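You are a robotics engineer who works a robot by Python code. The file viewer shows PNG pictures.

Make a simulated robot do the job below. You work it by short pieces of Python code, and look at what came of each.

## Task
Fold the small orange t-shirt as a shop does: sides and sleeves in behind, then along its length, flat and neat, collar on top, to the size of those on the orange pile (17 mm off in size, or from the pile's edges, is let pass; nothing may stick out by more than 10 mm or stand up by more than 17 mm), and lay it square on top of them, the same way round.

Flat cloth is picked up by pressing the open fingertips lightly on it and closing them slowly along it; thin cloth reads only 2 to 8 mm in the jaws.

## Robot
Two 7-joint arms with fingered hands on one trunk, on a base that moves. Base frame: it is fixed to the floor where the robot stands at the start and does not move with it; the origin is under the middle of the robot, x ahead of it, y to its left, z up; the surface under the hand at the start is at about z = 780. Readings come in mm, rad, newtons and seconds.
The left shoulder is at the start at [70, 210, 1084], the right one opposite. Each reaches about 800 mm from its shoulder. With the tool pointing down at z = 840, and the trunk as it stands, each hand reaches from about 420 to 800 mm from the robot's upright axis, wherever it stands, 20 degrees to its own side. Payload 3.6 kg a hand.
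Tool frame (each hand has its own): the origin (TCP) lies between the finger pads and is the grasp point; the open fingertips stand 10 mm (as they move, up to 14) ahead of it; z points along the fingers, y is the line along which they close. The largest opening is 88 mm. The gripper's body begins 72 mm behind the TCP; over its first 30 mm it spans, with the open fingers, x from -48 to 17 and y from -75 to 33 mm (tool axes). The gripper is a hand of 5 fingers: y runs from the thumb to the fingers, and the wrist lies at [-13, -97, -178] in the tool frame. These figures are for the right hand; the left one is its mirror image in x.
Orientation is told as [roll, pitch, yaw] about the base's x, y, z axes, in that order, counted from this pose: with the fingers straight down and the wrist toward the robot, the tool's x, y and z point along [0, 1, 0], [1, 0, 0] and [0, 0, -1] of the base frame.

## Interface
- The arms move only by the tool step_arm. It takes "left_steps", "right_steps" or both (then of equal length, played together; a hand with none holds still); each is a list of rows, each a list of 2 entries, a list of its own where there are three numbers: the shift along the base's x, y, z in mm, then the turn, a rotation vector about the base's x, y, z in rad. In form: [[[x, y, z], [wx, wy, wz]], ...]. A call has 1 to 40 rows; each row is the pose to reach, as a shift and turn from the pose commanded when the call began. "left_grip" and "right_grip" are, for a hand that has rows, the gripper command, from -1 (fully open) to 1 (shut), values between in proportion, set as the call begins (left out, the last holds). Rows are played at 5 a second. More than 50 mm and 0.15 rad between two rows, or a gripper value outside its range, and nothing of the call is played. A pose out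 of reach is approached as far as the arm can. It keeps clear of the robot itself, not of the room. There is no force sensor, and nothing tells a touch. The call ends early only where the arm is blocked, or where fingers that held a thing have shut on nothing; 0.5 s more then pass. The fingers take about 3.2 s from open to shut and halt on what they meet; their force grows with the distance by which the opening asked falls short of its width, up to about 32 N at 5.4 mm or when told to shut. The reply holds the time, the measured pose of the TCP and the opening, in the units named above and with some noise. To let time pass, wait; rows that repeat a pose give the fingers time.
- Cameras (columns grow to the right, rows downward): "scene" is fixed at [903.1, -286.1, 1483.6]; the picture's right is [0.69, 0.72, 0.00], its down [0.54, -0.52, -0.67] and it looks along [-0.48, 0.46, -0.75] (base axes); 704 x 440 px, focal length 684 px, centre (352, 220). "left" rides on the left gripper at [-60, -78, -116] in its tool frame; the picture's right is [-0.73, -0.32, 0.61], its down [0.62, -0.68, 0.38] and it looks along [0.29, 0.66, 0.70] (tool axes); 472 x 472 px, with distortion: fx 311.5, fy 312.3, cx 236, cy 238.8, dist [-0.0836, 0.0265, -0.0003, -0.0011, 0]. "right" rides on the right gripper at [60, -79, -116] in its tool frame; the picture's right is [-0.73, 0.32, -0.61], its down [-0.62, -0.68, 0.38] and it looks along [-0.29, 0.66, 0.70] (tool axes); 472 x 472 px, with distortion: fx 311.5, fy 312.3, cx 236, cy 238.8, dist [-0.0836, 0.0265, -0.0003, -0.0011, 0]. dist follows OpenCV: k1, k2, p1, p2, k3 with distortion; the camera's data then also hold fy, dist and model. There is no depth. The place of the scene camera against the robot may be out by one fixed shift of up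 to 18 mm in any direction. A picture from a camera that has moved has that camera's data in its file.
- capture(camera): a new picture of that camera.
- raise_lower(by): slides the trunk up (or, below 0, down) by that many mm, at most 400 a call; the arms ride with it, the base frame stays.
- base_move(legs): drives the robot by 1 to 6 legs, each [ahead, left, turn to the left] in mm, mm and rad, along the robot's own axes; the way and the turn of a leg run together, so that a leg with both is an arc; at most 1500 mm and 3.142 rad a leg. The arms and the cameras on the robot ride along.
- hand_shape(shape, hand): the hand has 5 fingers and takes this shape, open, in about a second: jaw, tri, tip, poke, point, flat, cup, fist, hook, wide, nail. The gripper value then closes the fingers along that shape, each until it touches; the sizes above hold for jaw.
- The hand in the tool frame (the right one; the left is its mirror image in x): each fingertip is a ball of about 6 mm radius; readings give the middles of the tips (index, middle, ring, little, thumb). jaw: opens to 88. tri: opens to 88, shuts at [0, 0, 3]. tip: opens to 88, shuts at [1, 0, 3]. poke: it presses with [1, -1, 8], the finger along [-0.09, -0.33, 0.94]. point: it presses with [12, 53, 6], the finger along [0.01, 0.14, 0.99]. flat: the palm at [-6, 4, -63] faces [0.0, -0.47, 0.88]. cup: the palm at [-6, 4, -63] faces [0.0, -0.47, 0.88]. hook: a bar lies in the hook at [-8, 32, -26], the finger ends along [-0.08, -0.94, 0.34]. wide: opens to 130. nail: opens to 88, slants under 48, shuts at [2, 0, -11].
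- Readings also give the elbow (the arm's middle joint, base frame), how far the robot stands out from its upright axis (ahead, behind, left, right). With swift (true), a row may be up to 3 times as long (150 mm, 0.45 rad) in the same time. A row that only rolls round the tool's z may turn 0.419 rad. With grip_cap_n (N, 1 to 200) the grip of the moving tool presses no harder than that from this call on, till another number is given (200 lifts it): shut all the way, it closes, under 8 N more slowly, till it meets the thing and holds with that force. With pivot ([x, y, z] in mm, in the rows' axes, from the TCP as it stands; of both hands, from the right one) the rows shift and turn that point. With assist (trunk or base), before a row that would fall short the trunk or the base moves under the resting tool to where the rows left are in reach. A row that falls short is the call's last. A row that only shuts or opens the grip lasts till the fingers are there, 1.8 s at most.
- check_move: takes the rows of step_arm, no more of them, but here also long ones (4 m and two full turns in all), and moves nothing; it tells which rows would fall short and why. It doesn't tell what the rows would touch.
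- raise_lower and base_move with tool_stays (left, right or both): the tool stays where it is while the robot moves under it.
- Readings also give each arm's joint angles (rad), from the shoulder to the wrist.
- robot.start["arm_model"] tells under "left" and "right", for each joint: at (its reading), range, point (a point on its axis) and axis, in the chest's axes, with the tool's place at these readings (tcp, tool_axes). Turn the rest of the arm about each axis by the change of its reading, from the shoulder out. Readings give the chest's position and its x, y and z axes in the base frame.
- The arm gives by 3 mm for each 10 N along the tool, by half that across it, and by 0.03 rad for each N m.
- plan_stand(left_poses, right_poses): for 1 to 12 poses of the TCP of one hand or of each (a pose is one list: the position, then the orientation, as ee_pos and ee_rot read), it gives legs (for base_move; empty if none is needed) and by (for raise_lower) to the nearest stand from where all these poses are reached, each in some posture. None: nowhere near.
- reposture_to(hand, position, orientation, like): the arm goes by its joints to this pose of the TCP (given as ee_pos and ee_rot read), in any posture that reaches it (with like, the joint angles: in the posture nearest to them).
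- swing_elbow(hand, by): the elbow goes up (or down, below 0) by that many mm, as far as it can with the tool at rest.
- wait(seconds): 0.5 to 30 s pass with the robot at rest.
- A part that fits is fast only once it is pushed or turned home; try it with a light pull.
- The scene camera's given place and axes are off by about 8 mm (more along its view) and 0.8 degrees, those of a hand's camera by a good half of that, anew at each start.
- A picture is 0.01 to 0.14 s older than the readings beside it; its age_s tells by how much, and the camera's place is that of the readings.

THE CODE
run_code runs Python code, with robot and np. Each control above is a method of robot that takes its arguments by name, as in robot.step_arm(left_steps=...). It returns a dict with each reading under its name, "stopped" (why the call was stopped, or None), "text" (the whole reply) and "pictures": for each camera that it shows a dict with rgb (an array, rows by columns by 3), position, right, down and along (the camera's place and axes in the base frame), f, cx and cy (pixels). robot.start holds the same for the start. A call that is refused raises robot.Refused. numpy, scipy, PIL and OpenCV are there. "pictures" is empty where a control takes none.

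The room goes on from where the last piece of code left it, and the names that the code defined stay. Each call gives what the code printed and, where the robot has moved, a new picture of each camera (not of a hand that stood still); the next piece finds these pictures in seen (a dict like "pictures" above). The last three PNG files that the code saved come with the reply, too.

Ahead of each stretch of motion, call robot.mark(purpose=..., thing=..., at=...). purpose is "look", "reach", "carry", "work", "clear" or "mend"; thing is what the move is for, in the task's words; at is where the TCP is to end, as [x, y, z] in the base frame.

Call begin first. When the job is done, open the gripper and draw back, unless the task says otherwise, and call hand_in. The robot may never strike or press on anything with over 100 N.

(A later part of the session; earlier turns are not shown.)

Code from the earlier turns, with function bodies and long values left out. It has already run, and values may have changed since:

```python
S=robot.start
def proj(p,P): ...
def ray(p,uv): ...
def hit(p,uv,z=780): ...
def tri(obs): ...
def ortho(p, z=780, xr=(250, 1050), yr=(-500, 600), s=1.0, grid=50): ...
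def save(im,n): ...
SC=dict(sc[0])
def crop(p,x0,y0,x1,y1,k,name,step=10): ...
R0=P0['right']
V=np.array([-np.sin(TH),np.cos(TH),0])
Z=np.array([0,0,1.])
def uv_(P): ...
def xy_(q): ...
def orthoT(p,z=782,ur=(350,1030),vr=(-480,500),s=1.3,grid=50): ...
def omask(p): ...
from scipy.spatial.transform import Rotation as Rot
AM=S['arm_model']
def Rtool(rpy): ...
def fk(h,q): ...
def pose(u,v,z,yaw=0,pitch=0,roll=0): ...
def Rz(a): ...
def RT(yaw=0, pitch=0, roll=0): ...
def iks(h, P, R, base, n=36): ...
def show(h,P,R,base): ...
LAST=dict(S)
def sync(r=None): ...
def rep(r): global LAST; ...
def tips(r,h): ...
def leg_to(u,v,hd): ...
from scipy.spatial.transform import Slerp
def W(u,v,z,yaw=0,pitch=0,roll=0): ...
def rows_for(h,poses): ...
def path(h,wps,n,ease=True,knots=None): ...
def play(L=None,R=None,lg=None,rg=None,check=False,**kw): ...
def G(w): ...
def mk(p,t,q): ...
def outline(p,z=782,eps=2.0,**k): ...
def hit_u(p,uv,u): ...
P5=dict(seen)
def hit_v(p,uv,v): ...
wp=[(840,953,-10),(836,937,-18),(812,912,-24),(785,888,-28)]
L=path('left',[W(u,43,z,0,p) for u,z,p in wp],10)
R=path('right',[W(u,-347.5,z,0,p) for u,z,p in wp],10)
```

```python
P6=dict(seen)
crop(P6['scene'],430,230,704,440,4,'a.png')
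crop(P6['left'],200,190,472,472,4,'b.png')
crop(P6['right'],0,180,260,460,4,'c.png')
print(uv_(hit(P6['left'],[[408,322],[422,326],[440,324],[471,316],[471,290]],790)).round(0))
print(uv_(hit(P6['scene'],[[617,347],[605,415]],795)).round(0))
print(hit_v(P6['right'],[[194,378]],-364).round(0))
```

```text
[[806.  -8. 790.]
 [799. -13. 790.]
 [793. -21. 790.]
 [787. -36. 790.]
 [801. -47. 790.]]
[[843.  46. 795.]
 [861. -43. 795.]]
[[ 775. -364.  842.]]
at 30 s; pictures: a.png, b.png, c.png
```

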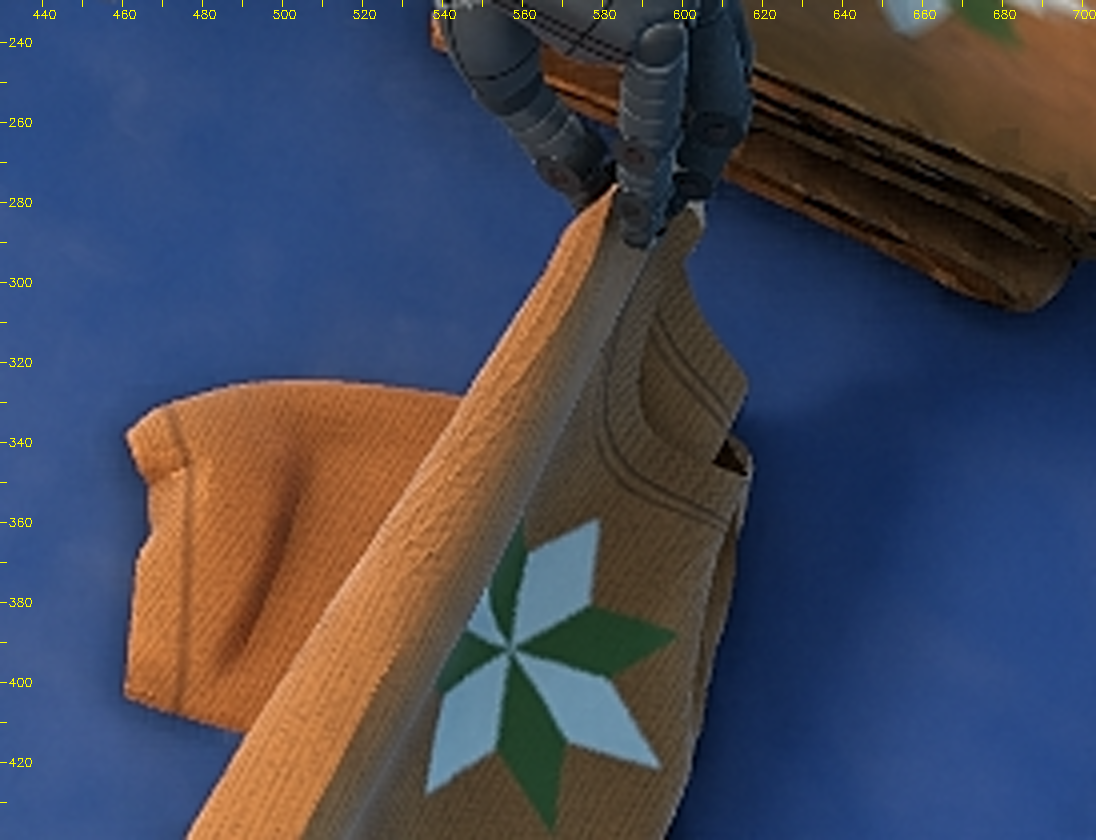

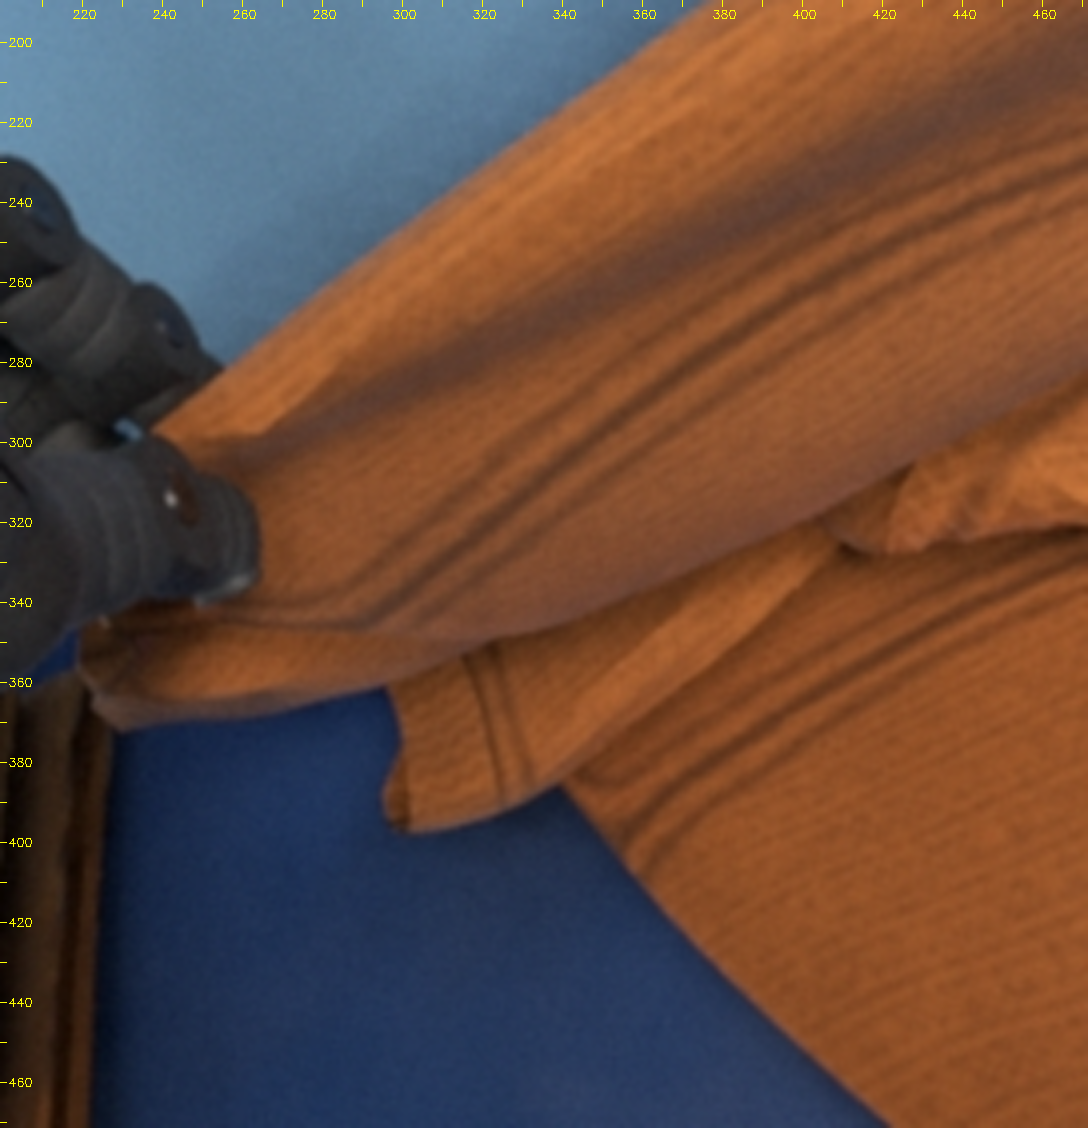

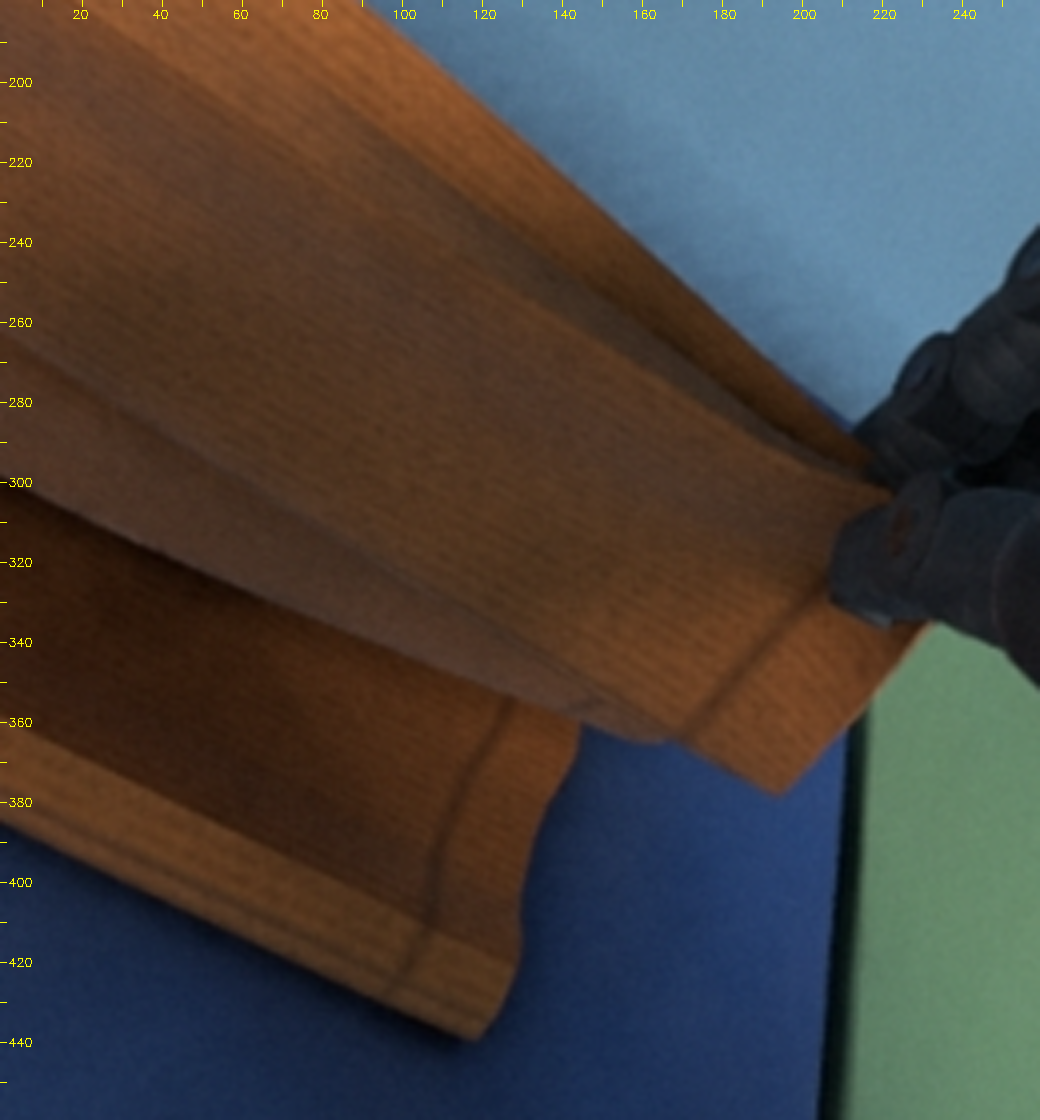

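```python
mk('work','small orange t-shirt',[684,42,806])
wp=[(750,858,-31),(715,827,-33),(684,807,-33)]
L=path('left',[W(u,42.5,z,0,p) for u,z,p in wp],10)
R=path('right',[W(u,-347,z,0,p) for u,z,p in wp],10)
play(L,R,check=True)
r=play(L,R)
P7=r['pictures']
print(P7.keys())
```

```text
every row is in reach
left fingertips at the last pose, as now bent (base frame): [[665.0, 182.0, 806.0], [661.0, 198.0, 804.0], [653.0, 210.0, 807.0], [646.0, 221.0, 816.0], [652.0, 186.0, 799.0]]
right fingertips at the last pose, as now bent (base frame): [[742.0, -188.0, 805.0], [748.0, -202.0, 804.0], [745.0, -216.0, 806.0], [745.0, -230.0, 816.0], [734.0, -195.0, 799.0]]
t 32.5 stopped None
left uvz [683.7  42.9 807.7] rpy [  0.2 -33.    0.1] open 0.0 elbow [ 412.  288. 1057.] q [1.52, 0.824, -2.136, 2.028, -0.138, -1.183, 2.0]
right uvz [ 683.4 -346.5  807.4] rpy [  0.1 -33.2  -0.3] open 0.0 elbow [ 374. -580. 1047.] q [1.445, 0.97, -2.044, 2.025, -0.204, -1.056, 1.939]
base [ 114.1 -127. ] -0.21 chest z 1084.2 out [590.0, 270.0, 490.0, 520.0]
  err left [-0.3  0.4  0.7] tips [[-6.3, 3.0, 3.2], [9.6, 2.8, 4.6], [24.2, -1.0, -0.1], [35.9, 0.3, -9.7], [0.1, -10.5, 2.7]]
  err right [-0.6  0.5  0.4] tips [[4.7, 1.3, 3.3], [-9.9, 1.6, 5.5], [-23.6, -1.8, 0.8], [-36.5, 1.2, -10.0], [0.2, -11.5, 3.2]]
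dict_keys([])
at 33 s; pictures: scene, right, left
```

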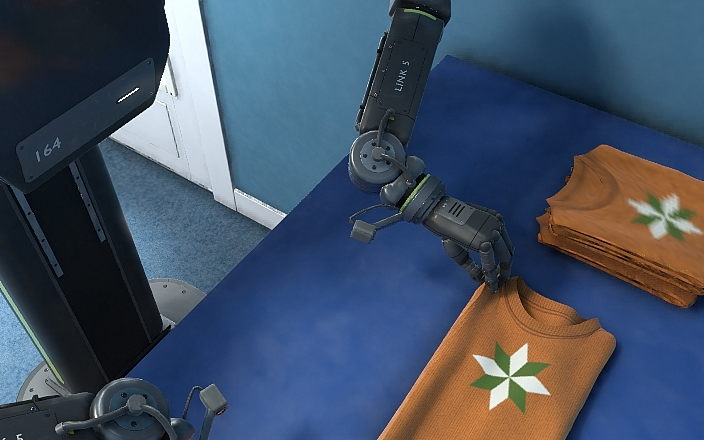

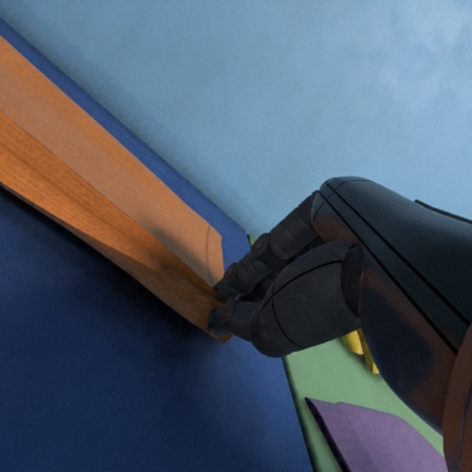

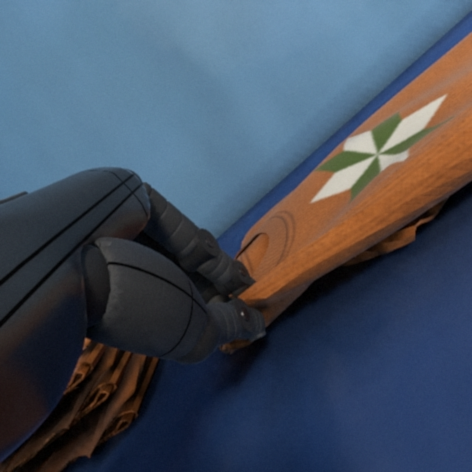

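```python
P7=dict(seen)
X,e=tri([(P7['scene'],(508,377.5)),(P7['left'],(378,154))]); print('star',uv_(X),e)
print(outline(P7['scene'],800))
save(orthoT(P7['scene'],z=800,ur=(600,900),vr=(-220,150),s=3,grid=20),'a.png')
crop(P7['left'],200,130,472,380,4,'b.png')
crop(P7['right'],0,100,270,370,4,'c.png')
for z in (790,800): print(z,uv_(hit(P7['right'],[[0,36],[100,122],[221,236],[224,275]],z)).round(0).tolist())
```

```text
star [755.38228795 -59.11736192 794.08506924] [array([ 0.4, -0.3]), array([ 0.9, -0.1])]
[(889, 139), (895, 147), (899, 169), (905, 174), (852, 371), (842, 369), (816, 374), (792, 370), (770, 371), (767, 368), (757, 370), (734, 367), (711, 370), (706, 367), (693, 332), (682, 318), (692, 284), (688, 270), (693, 259), (689, 231), (682, 217), (691, 207), (691, 190), (685, 176), (697, 163), (702, 141), (835, 141), (873, 137)]
790 [[854.0, -112.0, 790.0], [853.0, -214.0, 790.0], [823.0, -360.0, 790.0], [748.0, -361.0, 790.0]]
800 [[812.0, -137.0, 800.0], [812.0, -224.0, 800.0], [785.0, -350.0, 800.0], [721.0, -351.0, 800.0]]
at 33 s; pictures: a.png, b.png, c.png
```

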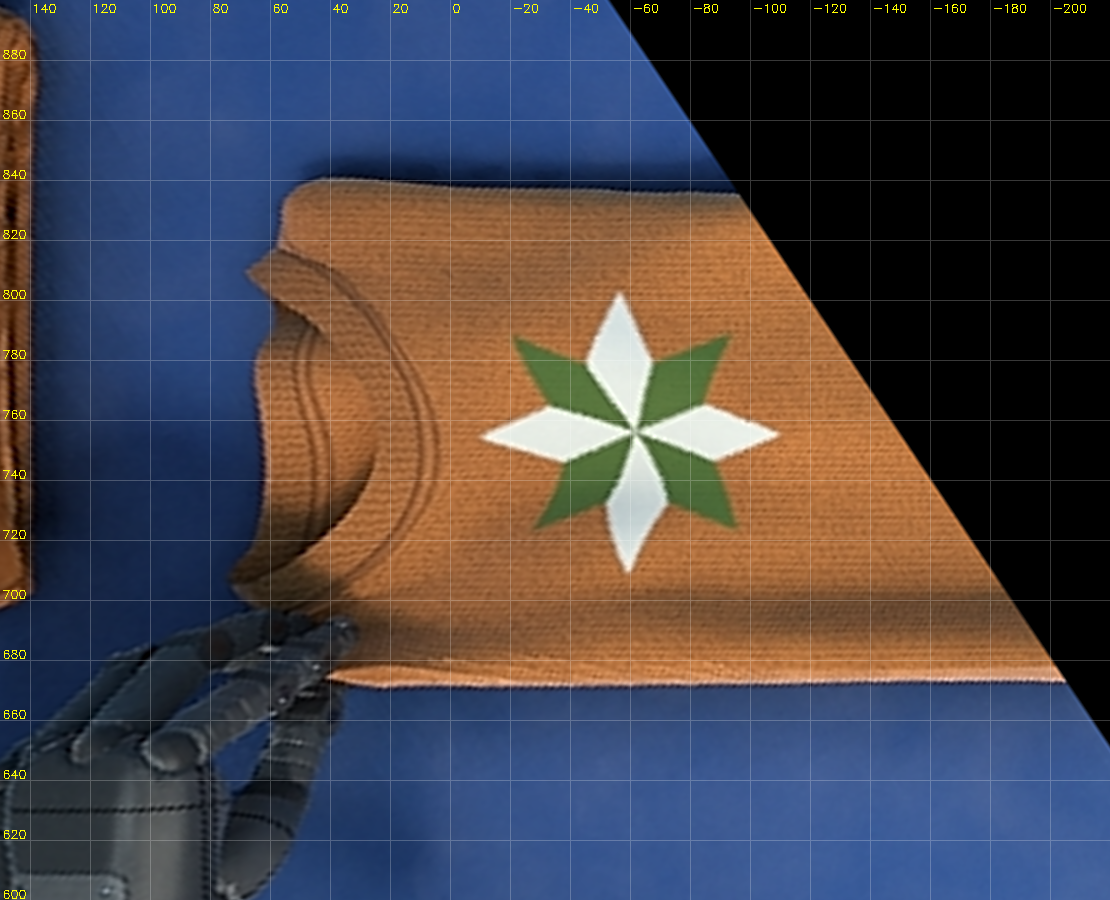

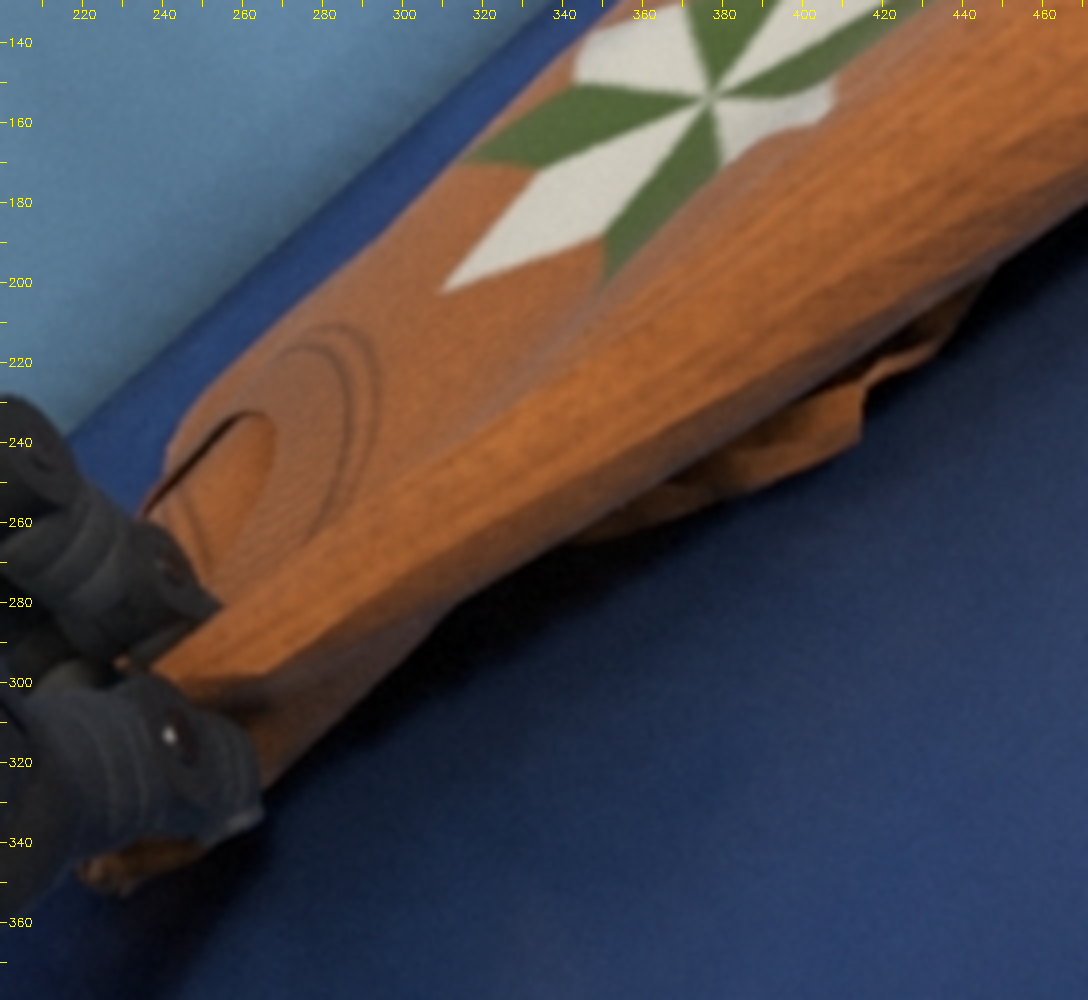

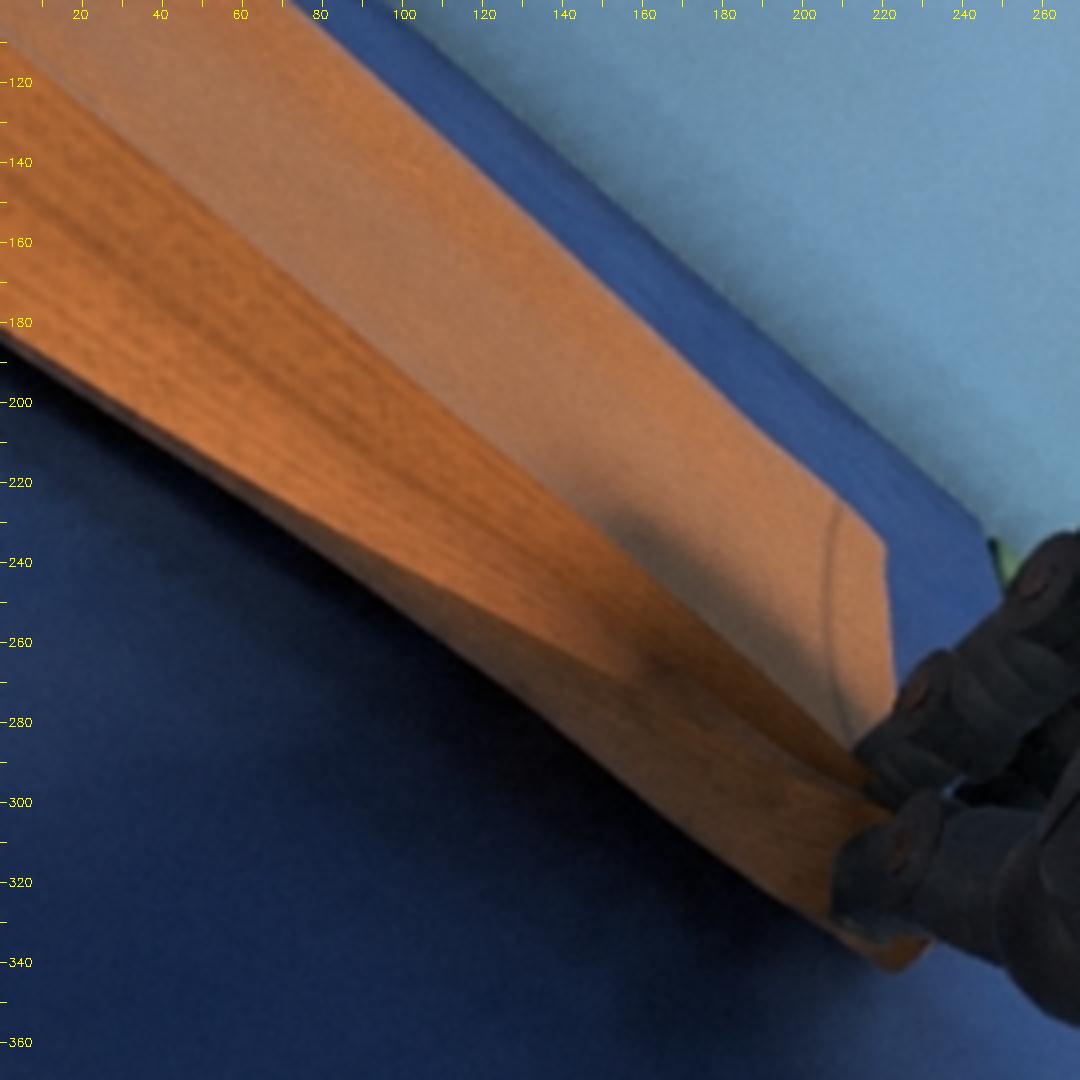

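```python
def rotm(a,t):
    K=np.array([[0,-a[2],a[1]],[a[2],0,-a[0]],[-a[1],a[0],0]]); return np.eye(3)+np.sin(t)*K+(1-np.cos(t))*K@K
AX={h:[np.array(a)/np.linalg.norm(a) for a in AM[h]['axis']] for h in AM}
PT={h:np.array(AM[h]['point']) for h in AM}
def fkJ(h,q):
    m=AM[h]; R=np.eye(3); t=np.zeros(3); pts=[];axs=[]
    for i in range(7):
        p=PT[h][i]; a=AX[h][i]; pts.append(R@p+t); axs.append(R@a)
        Ri=rotm(a,q[i]-m['at'][i]); t=t+R@(p-Ri@p); R=R@Ri
    P=R@np.array(m['tcp'])+t; pts=np.array(pts);axs=np.array(axs)
    J=np.vstack([np.cross(axs,P-pts).T/300,axs.T])
    return P,R@np.array(m['tool_axes']).T,pts,J
def track(h,q,P,R,base,it=30):
    Rb=Rz(np.radians(base[2])); c=np.array([base[0],base[1],base[3]])
    Pc=Rb.T@(np.array(P,float)-c); Rc=Rb.T@R; lo,hi=np.array(AM[h]['range']).T; q=np.array(q,float)
    for k in range(it):
        p,Rr,pts,J=fkJ(h,q); e=np.r_[(Pc-p)/300,Rot.from_matrix(Rc@Rr.T).as_rotvec()]
        if np.linalg.norm(e)<1e-3: break
        w=np.clip(np.minimum(q-lo,hi-q)/0.25,0.02,1); Jw=J*w
        dq=w*(Jw.T@np.linalg.solve(Jw@Jw.T+1e-4*np.eye(6),e)); dq*=min(1,0.2/np.abs(dq).max())
        q=np.clip(q+dq,lo,hi)
    return q,np.linalg.norm(e),Rb@pts[3]+c,np.minimum(q-lo,hi-q).min()
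def RH(yaw,pitch=0,roll=0): return RT(yaw,pitch,roll)
def pair(cu,cv,z,psi,half=74,tl=0,tr=15,rl=0,rr=8,pitch=0):
    d=np.array([np.cos(np.radians(psi)),np.sin(np.radians(psi)),0]); C=np.array([cu,cv,z])
    return (C+half*d,RH(-90+psi-tl,pitch,-rl)),(C-half*d,RH(-90+psi+tr,pitch,rr))
# check roll sign: right wrist should move outward (to the right)
print(RH(0,0,8)@np.array([-13,-97,-178]))
def sim(seq,q0,verbose=True):
    # seq: list of (L,R,base); interpolates
    q={h:np.array(q0[h]) for h in q0}; out=[]
    for k in range(1,len(seq)):
        worst={'left':[0,-1e9,9],'right':[0,-1e9,9]}
        for t in np.linspace(0,1,7)[1:]:
            b=np.array(seq[k-1][2])*(1-t)+np.array(seq[k][2])*t
            for i,h in enumerate(('left','right')):
                P=np.array(seq[k-1][i][0])*(1-t)+np.array(seq[k][i][0])*t
                R=Slerp([0,1],Rot.from_matrix([seq[k-1][i][1],seq[k][i][1]]))(t).as_matrix()
                q[h],e,E,mg=track(h,q[h],P,R,b)
                w=worst[h]; worst[h]=[max(w[0],e),max(w[1],E[1]),min(w[2],mg)]
        out.append(worst)
        if verbose: print(k,{h:np.round(worst[h],3).tolist() for h in worst},q['left'].round(2),q['right'].round(2))
    return out
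q0={h:LAST[h+'_joint angles'] for h in ('left','right')}
b0=(114,-127,0,1084)
now=(((684,42,807),RH(0,-33)),((684,-347,807),RH(0,-33)),b0)
up=(((650,42,880),RH(0,-15)),((650,-347,880),RH(0,-15)),b0)
for bA,bB in [((270,-20,0,1180),(270,-20,0,1180)),((290,-20,0,1250),(290,-20,0,1250)),((260,-40,-15,1200),(300,0,25,1200))]:
    print(bA,bB)
    seq=[now,up,(*pair(740,-145,860,0),bA),(*pair(740,-145,792,0),bA),(*pair(720,-130,1040,10),bA),(*pair(670,100,1060,70),bB),(*pair(670,245,1055,90),bB),(*pair(885,245,860,90),bB)]
    sim(seq,q0)
```

```text
[-97.         -37.64629686 174.45846592]
(270, -20, 0, 1180) (270, -20, 0, 1180)
1 {'left': [0.0, 302.897, 0.262], 'right': [0.0, -580.785, 0.358]} [ 1.84  0.88 -2.09  2.15  0.56 -1.1   1.66] [ 1.81  1.06 -2.05  2.16  0.55 -1.01  1.51]
2 {'left': [0.001, 299.007, 0.0], 'right': [0.194, -278.938, 0.0]} [ 1.69 -0.22 -2.57  0.91  0.14  0.63  1.71] [ 1.83  0.23 -2.35  2.06  1.35 -1.41  3.  ]
3 {'left': [0.001, 107.447, 0.0], 'right': [0.214, -279.739, 0.0]} [ 1.46 -0.25 -2.57  0.68  0.06  0.66  1.68] [ 1.59  0.24 -2.33  1.92  1.16 -1.41  3.  ]
4 {'left': [0.0, 141.354, 0.0], 'right': [0.205, -231.225, 0.0]} [ 2.26 -0.11 -2.57  1.38  0.3   0.59  1.92] [ 2.43  0.3  -2.23  2.35  1.72 -1.41  2.91]
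5 {'left': [0.849, 277.385, 0.0], 'right': [0.0, -268.742, 0.0]} [ 2.97  0.24 -2.57  2.5   0.01 -0.02  2.74] [ 2.09  0.22 -1.78  2.23  1.3  -1.41  2.2 ]
6 {'left': [0.0, 497.504, 0.0], 'right': [0.0, -178.331, 0.0]} [ 2.86  1.75 -2.57  2.37  1.24 -1.41  0.7 ] [ 1.77 -0.07 -1.58  1.77  1.11 -1.41  1.7 ]
7 {'left': [0.001, 496.948, 0.0], 'right': [0.001, -87.473, 0.0]} [ 1.85  0.76 -2.57  1.41  1.23 -0.33  1.05] [ 1.11 -0.4  -1.03  0.51  0.46 -0.91  0.71]
(290, -20, 0, 1250) (290, -20, 0, 1250)
1 {'left': [0.0, 302.897, 0.262], 'right': [0.0, -580.785, 0.358]} [ 1.84  0.88 -2.09  2.15  0.56 -1.1   1.66] [ 1.81  1.06 -2.05  2.16  0.55 -1.01  1.51]
2 {'left': [0.001, 298.659, 0.0], 'right': [0.267, -287.8, 0.0]} [ 1.53 -0.22 -2.57  0.86  0.1   0.54  1.65] [ 1.57  0.26 -2.33  1.97  1.14 -1.41  3.  ]
3 {'left': [0.001, 104.74, 0.0], 'right': [0.267, -288.788, 0.0]} [ 1.23 -0.3  -2.57  0.44  0.01  0.68  1.61] [ 1.32  0.27 -2.28  1.79  0.95 -1.41  3.  ]
4 {'left': [0.0, 142.025, 0.0], 'right': [0.262, -283.389, 0.0]} [ 2.16 -0.11 -2.57  1.48  0.34  0.41  1.8 ] [ 2.23  0.25 -2.27  2.38  1.54 -1.41  3.  ]
5 {'left': [0.017, 451.977, 0.0], 'right': [0.053, -238.786, 0.0]} [ 2.41  1.07 -2.57  2.47  0.97 -0.81  1.23] [ 1.99  0.12 -1.92  2.3   1.11 -1.41  2.4 ]
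6 {'left': [0.0, 497.457, 0.0], 'right': [0.0, -170.767, 0.004]} [ 2.66  1.94 -2.57  2.45  1.02 -1.34  0.65] [ 1.64 -0.1  -1.69  1.83  0.94 -1.41  1.81]
7 {'left': [0.001, 497.35, 0.0], 'right': [0.013, -83.583, 0.0]} [ 1.68  0.74 -2.57  1.37  0.77 -0.26  1.5 ] [ 1.11 -0.4  -1.57  0.41  0.83 -0.69  0.89]
(260, -40, -15, 1200) (300, 0, 25, 1200)
1 {'left': [0.0, 302.897, 0.262], 'right': [0.0, -580.785, 0.358]} [ 1.84  0.88 -2.09  2.15  0.56 -1.1   1.66] [ 1.81  1.06 -2.05  2.16  0.55 -1.01  1.51]
2 {'left': [0.0, 299.737, 0.0], 'right': [0.04, -273.114, 0.0]} [ 1.76  0.21 -2.56  1.29  0.08  0.41  1.64] [ 1.75 -0.15 -2.29  1.76  1.36 -1.41  3.  ]
3 {'left': [0.001, 113.461, 0.001], 'right': [0.046, -271.296, 0.0]} [ 1.57  0.17 -2.56  1.11  0.17  0.41  1.5 ] [ 1.53 -0.16 -2.34  1.61  1.21 -1.41  3.  ]
4 {'left': [0.0, 177.242, 0.0], 'right': [0.044, -274.57, 0.0]} [ 2.27  0.37 -2.57  1.69 -0.23  0.42  2.24] [ 2.27  0.   -2.08  2.07  1.66 -1.41  2.79]
5 {'left': [0.097, 296.9, 0.0], 'right': [0.218, -197.639, 0.0]} [ 2.61  0.07 -2.57  2.14  1.16 -0.1   1.55] [ 2.39  0.53 -2.08  2.51  1.41 -1.41  2.59]
6 {'left': [0.0, 449.733, 0.0], 'right': [0.137, -126.502, 0.0]} [ 2.49  0.65 -2.57  2.2   1.3  -0.53  1.16] [ 2.03  0.37 -1.87  2.27  1.18 -1.41  2.18]
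7 {'left': [0.001, 438.178, 0.0], 'right': [0.001, -101.929, 0.005]} [ 1.68  0.05 -2.57  1.    1.95 -0.25  0.52] [ 0.53  0.09 -0.42  1.52  0.04 -1.36  0.65]
at 33 s; pictures: none, as the robot has not moved
```

```python
Z0={}
for h in AM:
    P,Rr,pts,J=fkJ(h,np.zeros(7)); Z0[h]=dict(P=P,R=Rr,pts=pts,ax=J[3:].T)
    print(h,P.round(1),pts.round(1).tolist(),J[3:].T.round(3).tolist())
```

```text
left [  39.9  197.8 -798.1] [[67.6, 142.4, 0.3], [67.6, 210.3, 0.3], [67.8, 210.3, -91.8], [97.4, 210.4, -306.4], [68.6, 210.4, -399.6], [69.1, 210.4, -597.7], [69.2, 210.4, -652.7]] [[0.0, -1.0, 0.0], [1.0, 0.0, 0.002], [-0.002, -0.0, 1.0], [-0.0, -1.0, -0.0], [-0.002, -0.0, 1.0], [-0.0, -1.0, -0.0], [-0.002, -0.0, 1.0]]
right [  40.1 -197.6 -798. ] [[67.6, -142.3, 0.3], [67.6, -210.3, 0.3], [67.9, -210.3, -91.7], [97.5, -210.3, -306.4], [68.7, -210.3, -399.6], [69.1, -210.3, -597.6], [69.3, -210.3, -652.6]] [[0.0, -1.0, 0.0], [-1.0, 0.0, -0.002], [0.002, 0.0, -1.0], [-0.0, -1.0, -0.0], [0.002, 0.0, -1.0], [-0.0, -1.0, -0.0], [0.002, 0.0, -1.0]]
at 33 s; pictures: none, as the robot has not moved
```

```python
import itertools
PH=np.arange(-30,181,5)
def Rv(ax,t):
    t=np.atleast_1d(t); return Rot.from_rotvec(np.outer(t,ax)).as_matrix()
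def aik(h,P,R,base):
    s=1 if h=='left' else -1
    Rb=Rz(np.radians(base[2])); c=np.array([base[0],base[1],base[3]])
    Pc=Rb.T@(np.array(P,float)-c); Rc=Rb.T@R
    z0=Z0[h]; Rw=Rc@z0['R'].T; Wp=Pc-Rw@(z0['P']-z0['pts'][5]); sh=z0['pts'][1]
    up=np.array([29.2,0,-306.7]); fo=np.array([-29.0,0,-291.3]); a=np.linalg.norm(up); b=np.linalg.norm(fo)
    d=np.linalg.norm(Wp-sh)
    if d>a+b-4 or d<150: return None
    q4=np.arccos((d*d-a*a-b*b)/(2*a*b))+np.arctan(29.2/306.7)+np.arctan(29/291.3)
    R4=rotm(np.array([0,-1.,0]),q4); w0=up+R4@fo; e0=w0/np.linalg.norm(w0); n0=up-e0*(e0@up); n0/=np.linalg.norm(n0)
    e=(Wp-sh)/d; dn=-Z+e*(e@Z); dn/=np.linalg.norm(dn); out=np.cross(e,dn)*s
    n=np.cos(np.radians(PH))[:,None]*dn+np.sin(np.radians(PH))[:,None]*out
    A=np.stack([np.tile(e,(len(PH),1)),n,np.cross(e,n)],-1); B=np.stack([e0,n0,np.cross(e0,n0)],-1)
    Rs=A@B.T
    eu=Rot.from_matrix(Rs).as_euler('YXZ'); q1=-eu[:,0]; q2=s*eu[:,1]; q3=s*eu[:,2]
    lo,hi=np.array(AM[h]['range']).T
    q1=np.where(q1<-1.6,q1+2*np.pi,q1)
    Rr=np.transpose(Rs@R4,(0,2,1))@Rw
    ew=Rot.from_matrix(Rr).as_euler('ZYZ'); q5=s*ew[:,0]; q6=-ew[:,1]; q7=s*ew[:,2]
    Q=np.stack([q1,q2,q3,np.full_like(q1,q4),q5,q6,q7],-1)
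    Q2=Q.copy(); Q2[:,5]*=-1; Q2[:,[4,6]]=(Q2[:,[4,6]]+2*np.pi)%(2*np.pi)-np.pi
    m1=np.minimum(Q-lo,hi-Q).min(1); m2=np.minimum(Q2-lo,hi-Q2).min(1)
    E=(sh+Rs@up)@Rb.T+c
    return Q,m1,Q2,m2,E,d
import warnings; warnings.filterwarnings('ignore')
o=aik('left',(684,42.5,807),RH(0,-33),b0); i=np.argmin(np.linalg.norm(o[4]-[412,288,1057],axis=1)); print(PH[i],o[0][i].round(2),o[4][i])
o=aik('right',(684,-347,807),RH(0,-33),b0); i=np.argmin(np.linalg.norm(o[4]-[374,-580,1047],axis=1)); print(PH[i],o[0][i].round(2),o[4][i])
def best(h,pz,base,vmax=375):
    o=aik(h,pz[0],pz[1],base)
    if o is None: return -1,None
    m=np.maximum(o[1],o[3]); m=np.minimum(m,(596-o[5])/150)
    if h=='left': m=np.where(o[4][:,1]<vmax,m,-0.9)
    return m.max(),PH[m>0.08]
def scan(poses,us,vs,hs,zs,top=8):
    res=[]
    for b in itertools.product(us,vs,hs,zs):
        m=9
        for L_,R_ in poses:
            m=min(m,best('left',L_,b)[0]); 
            if m<0: break
            m=min(m,best('right',R_,b)[0])
            if m<0: break
        res.append((m,b))
    res.sort(key=lambda x:-x[0])
    for m,b in res[:top]:
        print(round(m,2),b,[[(lambda p:None if p is None or len(p)==0 else (int(p[0]),int(p[-1])))(best(h,pz,b)[1]) for h,pz in zip(('left','right'),pp)] for pp in poses])
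print('pinch'); scan([pair(740,-145,792,0),pair(740,-145,1030,0)],[150,200,250,300],[-150,-75,0,75,150],[-60,-45,-30,-15,0],[1084,1180,1280])
print('pile'); scan([pair(670,245,1055,90),pair(780,245,960,90),pair(885,245,860,90)],[200,250,300,350],[-100,-50,0,50,100,150],[-15,0,15,30,45],[1000,1084,1180,1280,1380])
```

```text
110 [ 1.53  0.8  -2.15  2.   -0.13 -1.17  2.01] [ 412.69213784  285.3730164  1058.21456588]
105 [ 1.41  0.99 -1.99  2.   -0.2  -1.02  1.91] [ 368.46999848 -578.39581434 1041.05717429]
pinch
0.23 (300, 150, -45, 1084) [[(45, 130), (125, 150)], [(75, 130), (140, 180)]]
0.23 (300, 150, -45, 1280) [[(-30, 135), (-15, 125)], [(50, 130), (130, 155)]]
0.21 (250, 75, -30, 1084) [[(40, 135), (135, 150)], [(75, 135), (150, 180)]]
0.2 (250, 150, -45, 1084) [[(40, 130), (120, 145)], [(75, 130), (140, 170)]]
0.2 (250, 150, -30, 1084) [[(25, 140), (130, 145)], [(70, 145), (140, 160)]]
0.2 (250, 150, -45, 1180) [[(10, 135), (110, 135)], [(60, 130), (130, 160)]]
0.19 (200, 75, -30, 1084) [[(35, 135), (130, 150)], [(75, 135), (150, 175)]]
0.19 (300, 150, -45, 1180) [[(15, 130), (115, 135)], [(65, 125), (135, 170)]]
pile
0.21 (350, -100, 30, 1000) [[(105, 115), (145, 165)], [(115, 130), (125, 165)], [(55, 140), (100, 145)]]
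0.16 (350, -50, 45, 1084) [[(130, 145), (140, 150)], [(130, 150), (120, 135)], [(15, 145), (100, 125)]]
0.14 (300, -50, 30, 1000) [[(130, 130), (135, 155)], [(130, 140), (115, 155)], [(45, 145), (95, 140)]]
0.12 (300, -100, 30, 1000) [[(105, 125), (140, 165)], [(95, 135), (115, 160)], [(30, 140), (90, 145)]]
0.12 (300, -100, 30, 1084) [[(115, 125), (130, 175)], [(110, 135), (110, 155)], [(-30, 140), (80, 140)]]
0.11 (350, -100, 30, 1084) [[(115, 115), (135, 170)], [(125, 130), (115, 160)], [(35, 135), (90, 145)]]
0.09 (350, -50, 30, 1000) [[(125, 125), (145, 155)], [(135, 135), (120, 160)], [(125, 140), (100, 140)]]
0.07 (350, 0, 45, 1084) [[(145, 150), None], [(145, 155), (120, 125)], [(20, 145), (100, 115)]]
at 33 s; pictures: none, as the robot has not moved
```

```python
def detail(h,pz,b):
    o=aik(h,pz[0],pz[1],b)
    if o is None: print('  ',h,'OUT'); return
    m=np.maximum(o[1],o[3]); ok=PH[m>0.1]
    i=np.where(PH==110)[0][0]
    print('  ',h,'d=%d'%o[5],'best %.2f@%d'%(m.max(),PH[m.argmax()]),'ok',(ok[0],ok[-1]) if len(ok) else None,'m110 %.2f'%m[i],'q110',o[0][i].round(1),('elbow v max %d @110 %d'%(o[4][:,1].max(),o[4][i,1])) if h=='left' else '')
for b in [(230,40,-30,1084),(230,40,-30,1180),(220,0,-30,1140),(200,20,-40,1140)]:
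    print('A',b)
    for pp in [pair(740,-145,792,0,tr=25,rr=0),pair(760,-150,1060,0,tr=25,rr=0,pitch=-15)]:
        detail('left',pp[0],b);detail('right',pp[1],b)
for b in [(300,-100,30,1084),(320,-120,30,1084),(300,-130,35,1084),(320,-120,30,1140),(310,-90,20,1084)]:
    print('B',b)
    for pp in [pair(690,245,1060,90,tr=25,rr=0,pitch=-15),pair(780,245,960,90,tr=25,rr=0,pitch=-8),pair(885,245,860,90,tr=25,rr=0)]:
        detail('left',pp[0],b);detail('right',pp[1],b)
```

```text
A (230, 40, -30, 1084)
   left d=506 best 0.71@100 ok (np.int64(45), np.int64(130)) m110 0.57 q110 [ 1.6  0.6 -2.   1.3  2.1 -0.6 -0.6] elbow v max 208 @110 193
   right d=459 best 0.14@140 ok (np.int64(135), np.int64(140)) m110 -0.17 q110 [ 1.6 -0.1 -2.   1.6  1.1 -1.6  2.4] 
   left d=509 best 0.57@105 ok (np.int64(60), np.int64(130)) m110 0.50 q110 [ 2.1  0.7 -2.1  1.3  2.6 -0.8 -0.8] elbow v max 231 @110 227
   right d=472 best 0.07@165 ok None m110 -0.60 q110 [ 2.  -0.1 -1.6  1.5  1.2 -2.   2. ] 
A (230, 40, -30, 1180)
   left d=536 best 0.80@100 ok (np.int64(20), np.int64(135)) m110 0.60 q110 [ 1.4  0.5 -2.   1.1  2.2 -0.5 -0.8] elbow v max 187 @110 169
   right d=492 best 0.13@130 ok (np.int64(125), np.int64(130)) m110 -0.04 q110 [ 1.4 -0.1 -2.1  1.4  1.  -1.5  2.4] 
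   left d=495 best 0.65@95 ok (np.int64(50), np.int64(130)) m110 0.51 q110 [ 1.9  0.7 -2.1  1.4  2.5 -0.6 -0.9] elbow v max 240 @110 232
   right d=457 best 0.05@155 ok None m110 -0.52 q110 [ 1.9 -0.1 -1.8  1.6  1.1 -1.9  2.2] 
A (220, 0, -30, 1140)
   left d=513 best 0.76@100 ok (np.int64(40), np.int64(130)) m110 0.59 q110 [ 1.5  0.7 -2.   1.3  2.1 -0.6 -0.8] elbow v max 190 @110 173
   right d=496 best 0.05@125 ok None m110 -0.11 q110 [ 1.5 -0.2 -2.1  1.4  1.1 -1.5  2.4] 
   left d=493 best 0.60@100 ok (np.int64(55), np.int64(125)) m110 0.45 q110 [ 2.1  0.8 -2.1  1.4  2.6 -0.7 -0.9] elbow v max 227 @110 220
   right d=484 best -0.01@160 ok None m110 -0.57 q110 [ 1.9 -0.2 -1.7  1.5  1.2 -2.   2.1] 
A (200, 20, -40, 1140)
   left d=506 best 0.76@100 ok (np.int64(40), np.int64(130)) m110 0.61 q110 [ 1.5  0.9 -2.   1.3  2.1 -0.5 -0.8] elbow v max 191 @110 173
   right d=539 best -0.03@110 ok None m110 -0.03 q110 [ 1.5 -0.4 -2.1  1.1  1.1 -1.4  2.2] 
   left d=487 best 0.56@95 ok (np.int64(55), np.int64(115)) m110 0.27 q110 [ 2.2  1.  -2.3  1.4  2.6 -0.7 -0.9] elbow v max 227 @110 220
   right d=526 best -0.10@145 ok None m110 -0.44 q110 [ 1.9 -0.4 -1.7  1.2  1.1 -1.9  1.9] 
B (300, -100, 30, 1084)
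   left d=386 best 0.58@100 ok (np.int64(65), np.int64(115)) m110 0.32 q110 [ 2.4  0.9 -2.2  1.9  1.6 -0.6  0.5] elbow v max 420 @110 390
   right d=384 best 0.32@150 ok (np.int64(135), np.int64(175)) m110 -0.25 q110 [ 2.1  0.2 -1.6  1.9  1.1 -1.7  1.8] 
   left d=461 best 0.65@105 ok (np.int64(55), np.int64(130)) m110 0.54 q110 [ 2.   0.7 -2.   1.6  1.5 -0.6  0.5] elbow v max 398 @110 385
   right d=416 best 0.36@135 ok (np.int64(115), np.int64(155)) m110 0.06 q110 [ 1.9  0.3 -1.8  1.8  1.1 -1.4  1.7] 
   left d=578 best 0.62@100 ok (np.int64(-25), np.int64(140)) m110 0.60 q110 [ 1.6  0.2 -1.9  0.7  1.9 -0.7 -0. ] elbow v max 302 @110 298
   right d=501 best 0.45@120 ok (np.int64(85), np.int64(140)) m110 0.37 q110 [ 1.7  0.3 -2.   1.4  1.1 -1.   1.3] 
B (320, -120, 30, 1084)
   left d=383 best 0.56@95 ok (np.int64(65), np.int64(110)) m110 0.21 q110 [ 2.5  1.  -2.4  2.   1.7 -0.6  0.4] elbow v max 403 @110 370
   right d=397 best 0.34@155 ok (np.int64(140), np.int64(175)) m110 -0.28 q110 [ 2.   0.1 -1.6  1.9  1.1 -1.7  1.8] 
   left d=453 best 0.66@100 ok (np.int64(55), np.int64(130)) m110 0.50 q110 [ 2.   0.8 -2.1  1.6  1.6 -0.6  0.4] elbow v max 387 @110 373
   right d=424 best 0.34@135 ok (np.int64(120), np.int64(160)) m110 0.03 q110 [ 1.9  0.3 -1.8  1.8  1.1 -1.4  1.7] 
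   left d=568 best 0.67@105 ok (np.int64(15), np.int64(140)) m110 0.62 q110 [ 1.6  0.3 -1.9  0.9  1.9 -0.7 -0. ] elbow v max 306 @110 301
   right d=503 best 0.45@120 ok (np.int64(85), np.int64(140)) m110 0.34 q110 [ 1.7  0.3 -1.9  1.3  1.1 -1.1  1.4] 
B (300, -130, 35, 1084)
   left d=421 best 0.67@100 ok (np.int64(60), np.int64(125)) m110 0.43 q110 [ 2.3  0.8 -2.1  1.8  1.8 -0.6  0.3] elbow v max 384 @110 357
   right d=395 best 0.33@155 ok (np.int64(140), np.int64(175)) m110 -0.27 q110 [ 2.   0.2 -1.6  1.9  1.1 -1.7  1.8] 
   left d=494 best 0.69@105 ok (np.int64(50), np.int64(135)) m110 0.59 q110 [ 1.9  0.6 -2.   1.4  1.7 -0.6  0.2] elbow v max 357 @110 346
   right d=424 best 0.33@135 ok (np.int64(115), np.int64(150)) m110 0.04 q110 [ 1.9  0.4 -1.9  1.8  1.1 -1.4  1.7] 
   left OUT
   right d=504 best 0.44@120 ok (np.int64(85), np.int64(140)) m110 0.36 q110 [ 1.7  0.4 -2.   1.3  1.1 -1.1  1.4] 
B (320, -120, 30, 1140)
   left d=369 best 0.50@85 ok (np.int64(60), np.int64(110)) m110 0.21 q110 [ 2.4  1.  -2.4  2.   1.5 -0.5  0.5] elbow v max 403 @110 381
   right d=384 best 0.30@155 ok (np.int64(140), np.int64(175)) m110 -0.25 q110 [ 2.   0.1 -1.7  1.9  1.  -1.7  1.9] 
   left d=452 best 0.73@100 ok (np.int64(50), np.int64(130)) m110 0.51 q110 [ 1.9  0.8 -2.1  1.6  1.4 -0.6  0.5] elbow v max 387 @110 378
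   right d=423 best 0.34@135 ok (np.int64(115), np.int64(155)) m110 0.06 q110 [ 1.8  0.2 -1.9  1.8  0.9 -1.3  1.8] 
   left d=575 best 0.68@95 ok (np.int64(-30), np.int64(135)) m110 0.62 q110 [ 1.5  0.3 -1.9  0.8  1.9 -0.6 -0.1] elbow v max 296 @110 293
   right d=511 best 0.45@115 ok (np.int64(75), np.int64(140)) m110 0.41 q110 [ 1.6  0.2 -2.   1.3  1.  -1.   1.4] 
B (310, -90, 20, 1084)
   left d=342 best 0.39@85 ok (np.int64(65), np.int64(95)) m110 -0.17 q110 [ 2.9  1.1 -2.7  2.1  1.6 -0.6  0.6] elbow v max 438 @110 400
   right d=404 best 0.34@150 ok (np.int64(135), np.int64(175)) m110 -0.19 q110 [ 2.   0.1 -1.6  1.9  1.1 -1.6  1.7] 
   left d=412 best 0.62@100 ok (np.int64(60), np.int64(120)) m110 0.34 q110 [ 2.2  1.  -2.2  1.8  1.4 -0.7  0.6] elbow v max 427 @110 412
   right d=440 best 0.41@135 ok (np.int64(110), np.int64(165)) m110 0.10 q110 [ 1.9  0.1 -1.8  1.7  1.1 -1.3  1.6] 
   left d=528 best 0.68@105 ok (np.int64(40), np.int64(135)) m110 0.58 q110 [ 1.7  0.6 -2.   1.2  1.6 -0.7  0.3] elbow v max 366 @110 360
   right d=525 best 0.45@115 ok (np.int64(75), np.int64(145)) m110 0.41 q110 [ 1.7  0.1 -1.9  1.2  1.2 -1.   1.3]
at 33 s; pictures: none, as the robot has not moved
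```

```python
def in_robot(p,b):
    Rb=Rz(-b[2]); q=dict(p); q['position']=Rb@(p['position']-np.array([b[0],b[1],0]))
    for k in ('right','down','along'): q[k]=Rb@p[k]
    return q
A_=in_robot(SC,S['robot x, y, heading']); B_=in_robot(P7['scene'],LAST['robot x, y, heading'])
crop(SC,0,0,240,160,4,'a.png'); crop(P7['scene'],0,60,240,240,4,'b.png'); crop(R0,20,370,120,420,8,'c.png')
print(tri([(A_,(129,27)),(B_,(128,95))]))
print(tri([(A_,(20,97)),(B_,(24,193))]))
print(tri([(A_,(158,39)),(B_,(156,103))]))
print('legs',uv_(hit(R0,[[46,390],[58,389],[68,395],[84,396]],0)).round(0))
for b in [(250,75,-30,1084),(250,100,-25,1084),(230,75,-20,1084),(270,110,-30,1084),(200,75,-20,1084),(250,100,-25,1160)]:
    print('A',b)
    for pp in [pair(740,-145,792,0,tr=28,rr=8),pair(740,-145,900,3,tr=30,rr=10),pair(760,-150,1040,20,tr=30,rr=10,pitch=-10)]:
        detail('left',pp[0],b);detail('right',pp[1],b)
```

```text
(array([112.83438371,  55.4664622 , 968.17228701]), [array([-0.1,  0.3]), array([ 0. , -0.4])])
(array([ 120.49049707, -112.4780563 ,  945.9411766 ]), [array([-0.1,  0.1]), array([ 0. , -0.2])])
(array([111.56173435,  92.93811902, 931.21821435]), [array([-0.2,  0.5]), array([ 0.1, -0.7])])
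legs [[ 429. -394.    0.]
 [ 440. -426.    0.]
 [ 432. -461.    0.]
 [ 441. -509.    0.]]
A (250, 75, -30, 1084)
   left d=507 best 0.73@100 ok (np.int64(45), np.int64(135)) m110 0.57 q110 [ 1.6  0.5 -2.   1.3  2.  -0.6 -0.5] elbow v max 218 @110 202
   right d=406 best 0.23@135 ok (np.int64(125), np.int64(150)) m110 -0.08 q110 [ 1.6  0.1 -2.   1.8  1.  -1.5  2.5] 
   left d=487 best 0.65@105 ok (np.int64(60), np.int64(135)) m110 0.57 q110 [ 1.8  0.6 -2.   1.4  2.  -0.7 -0.3] elbow v max 231 @110 222
   right d=377 best 0.31@140 ok (np.int64(130), np.int64(160)) m110 -0.11 q110 [ 1.8  0.3 -1.9  2.   1.1 -1.5  2.3] 
   left d=459 best 0.64@105 ok (np.int64(60), np.int64(130)) m110 0.53 q110 [ 2.1  0.7 -2.   1.6  1.9 -0.7  0.1] elbow v max 274 @110 270
   right d=379 best 0.39@140 ok (np.int64(120), np.int64(165)) m110 -0.01 q110 [ 2.1  0.4 -1.7  2.   1.2 -1.4  1.8] 
A (250, 100, -25, 1084)
   left d=539 best 0.70@100 ok (np.int64(35), np.int64(135)) m110 0.59 q110 [ 1.6  0.3 -2.   1.1  2.1 -0.6 -0.6] elbow v max 210 @110 196
   right d=386 best 0.19@135 ok (np.int64(125), np.int64(140)) m110 -0.08 q110 [ 1.7  0.3 -2.1  1.9  0.9 -1.5  2.5] 
   left d=520 best 0.62@110 ok (np.int64(55), np.int64(140)) m110 0.62 q110 [ 1.8  0.4 -1.9  1.2  2.1 -0.7 -0.4] elbow v max 225 @110 217
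   right d=355 best 0.26@135 ok (np.int64(125), np.int64(150)) m110 -0.10 q110 [ 1.9  0.4 -1.9  2.1  1.1 -1.5  2.3] 
   left d=490 best 0.65@105 ok (np.int64(60), np.int64(140)) m110 0.64 q110 [ 2.   0.5 -1.9  1.4  1.9 -0.7  0.1] elbow v max 271 @110 268
   right d=361 best 0.33@135 ok (np.int64(120), np.int64(150)) m110 0.02 q110 [ 2.1  0.6 -1.8  2.   1.2 -1.4  1.8] 
A (230, 75, -20, 1084)
   left d=560 best 0.62@100 ok (np.int64(30), np.int64(140)) m110 0.60 q110 [ 1.5  0.2 -2.   0.9  2.3 -0.7 -0.8] elbow v max 187 @110 177
   right d=390 best 0.19@135 ok (np.int64(130), np.int64(140)) m110 -0.11 q110 [ 1.7  0.3 -2.1  1.9  1.  -1.5  2.5] 
   left d=542 best 0.61@110 ok (np.int64(55), np.int64(140)) m110 0.61 q110 [ 1.7  0.3 -1.9  1.1  2.2 -0.8 -0.6] elbow v max 207 @110 200
   right d=359 best 0.23@140 ok (np.int64(130), np.int64(150)) m110 -0.13 q110 [ 1.9  0.4 -1.9  2.1  1.1 -1.5  2.4] 
   left d=513 best 0.66@110 ok (np.int64(55), np.int64(140)) m110 0.66 q110 [ 2.   0.4 -1.9  1.3  2.1 -0.7 -0.1] elbow v max 255 @110 252
   right d=362 best 0.32@135 ok (np.int64(120), np.int64(150)) m110 -0.04 q110 [ 2.1  0.6 -1.8  2.   1.2 -1.5  1.9] 
A (270, 110, -30, 1084)
   left d=511 best 0.75@100 ok (np.int64(40), np.int64(135)) m110 0.57 q110 [ 1.6  0.5 -2.   1.3  2.  -0.6 -0.4] elbow v max 225 @110 209
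   right d=383 best 0.21@135 ok (np.int64(125), np.int64(145)) m110 -0.07 q110 [ 1.7  0.3 -2.1  2.   0.9 -1.5  2.5] 
   left d=491 best 0.66@105 ok (np.int64(60), np.int64(135)) m110 0.59 q110 [ 1.8  0.5 -2.   1.4  2.  -0.7 -0.2] elbow v max 237 @110 229
   right d=354 best 0.27@135 ok (np.int64(125), np.int64(155)) m110 -0.08 q110 [ 1.9  0.4 -1.9  2.1  1.1 -1.5  2.3] 
   left d=462 best 0.66@105 ok (np.int64(65), np.int64(135)) m110 0.59 q110 [ 2.1  0.6 -2.   1.6  1.8 -0.7  0.2] elbow v max 281 @110 278
   right d=360 best 0.37@135 ok (np.int64(115), np.int64(155)) m110 0.05 q110 [ 2.1  0.5 -1.8  2.   1.2 -1.4  1.8] 
A (200, 75, -20, 1084)
   left d=585 best 0.52@100 ok (np.int64(20), np.int64(140)) m110 0.50 q110 [ 1.5  0.1 -2.   0.6  2.4 -0.8 -1. ] elbow v max 154 @110 148
   right d=418 best 0.20@135 ok (np.int64(125), np.int64(140)) m110 -0.07 q110 [ 1.6  0.3 -2.   1.8  1.  -1.5  2.4] 
   left d=567 best 0.55@115 ok (np.int64(50), np.int64(140)) m110 0.52 q110 [ 1.7  0.2 -1.9  0.9  2.3 -0.9 -0.7] elbow v max 183 @110 177
   right d=389 best 0.25@135 ok (np.int64(125), np.int64(150)) m110 -0.10 q110 [ 1.9  0.4 -1.9  1.9  1.1 -1.5  2.3] 
   left d=538 best 0.64@110 ok (np.int64(50), np.int64(140)) m110 0.64 q110 [ 2.   0.4 -1.9  1.1  2.2 -0.8 -0.3] elbow v max 237 @110 234
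   right d=390 best 0.33@135 ok (np.int64(120), np.int64(150)) m110 -0.00 q110 [ 2.1  0.5 -1.8  1.9  1.2 -1.4  1.8] 
A (250, 100, -25, 1160)
   left d=560 best 0.67@90 ok (np.int64(5), np.int64(135)) m110 0.57 q110 [ 1.4  0.2 -2.   0.9  2.2 -0.6 -0.8] elbow v max 192 @110 177
   right d=415 best 0.17@130 ok (np.int64(125), np.int64(135)) m110 -0.01 q110 [ 1.5  0.3 -2.1  1.8  0.8 -1.4  2.5] 
   left d=527 best 0.69@105 ok (np.int64(40), np.int64(135)) m110 0.60 q110 [ 1.6  0.4 -2.   1.2  2.1 -0.6 -0.5] elbow v max 221 @110 209
   right d=366 best 0.21@130 ok (np.int64(125), np.int64(140)) m110 -0.04 q110 [ 1.7  0.4 -2.   2.   0.9 -1.5  2.4] 
   left d=479 best 0.72@100 ok (np.int64(50), np.int64(135)) m110 0.61 q110 [ 1.9  0.5 -2.   1.5  1.8 -0.6  0.2] elbow v max 276 @110 269
   right d=345 best 0.31@130 ok (np.int64(115), np.int64(145)) m110 0.05 q110 [ 2.   0.6 -1.9  2.1  1.  -1.4  2. ]
at 33 s; pictures: a.png, b.png, c.png
```

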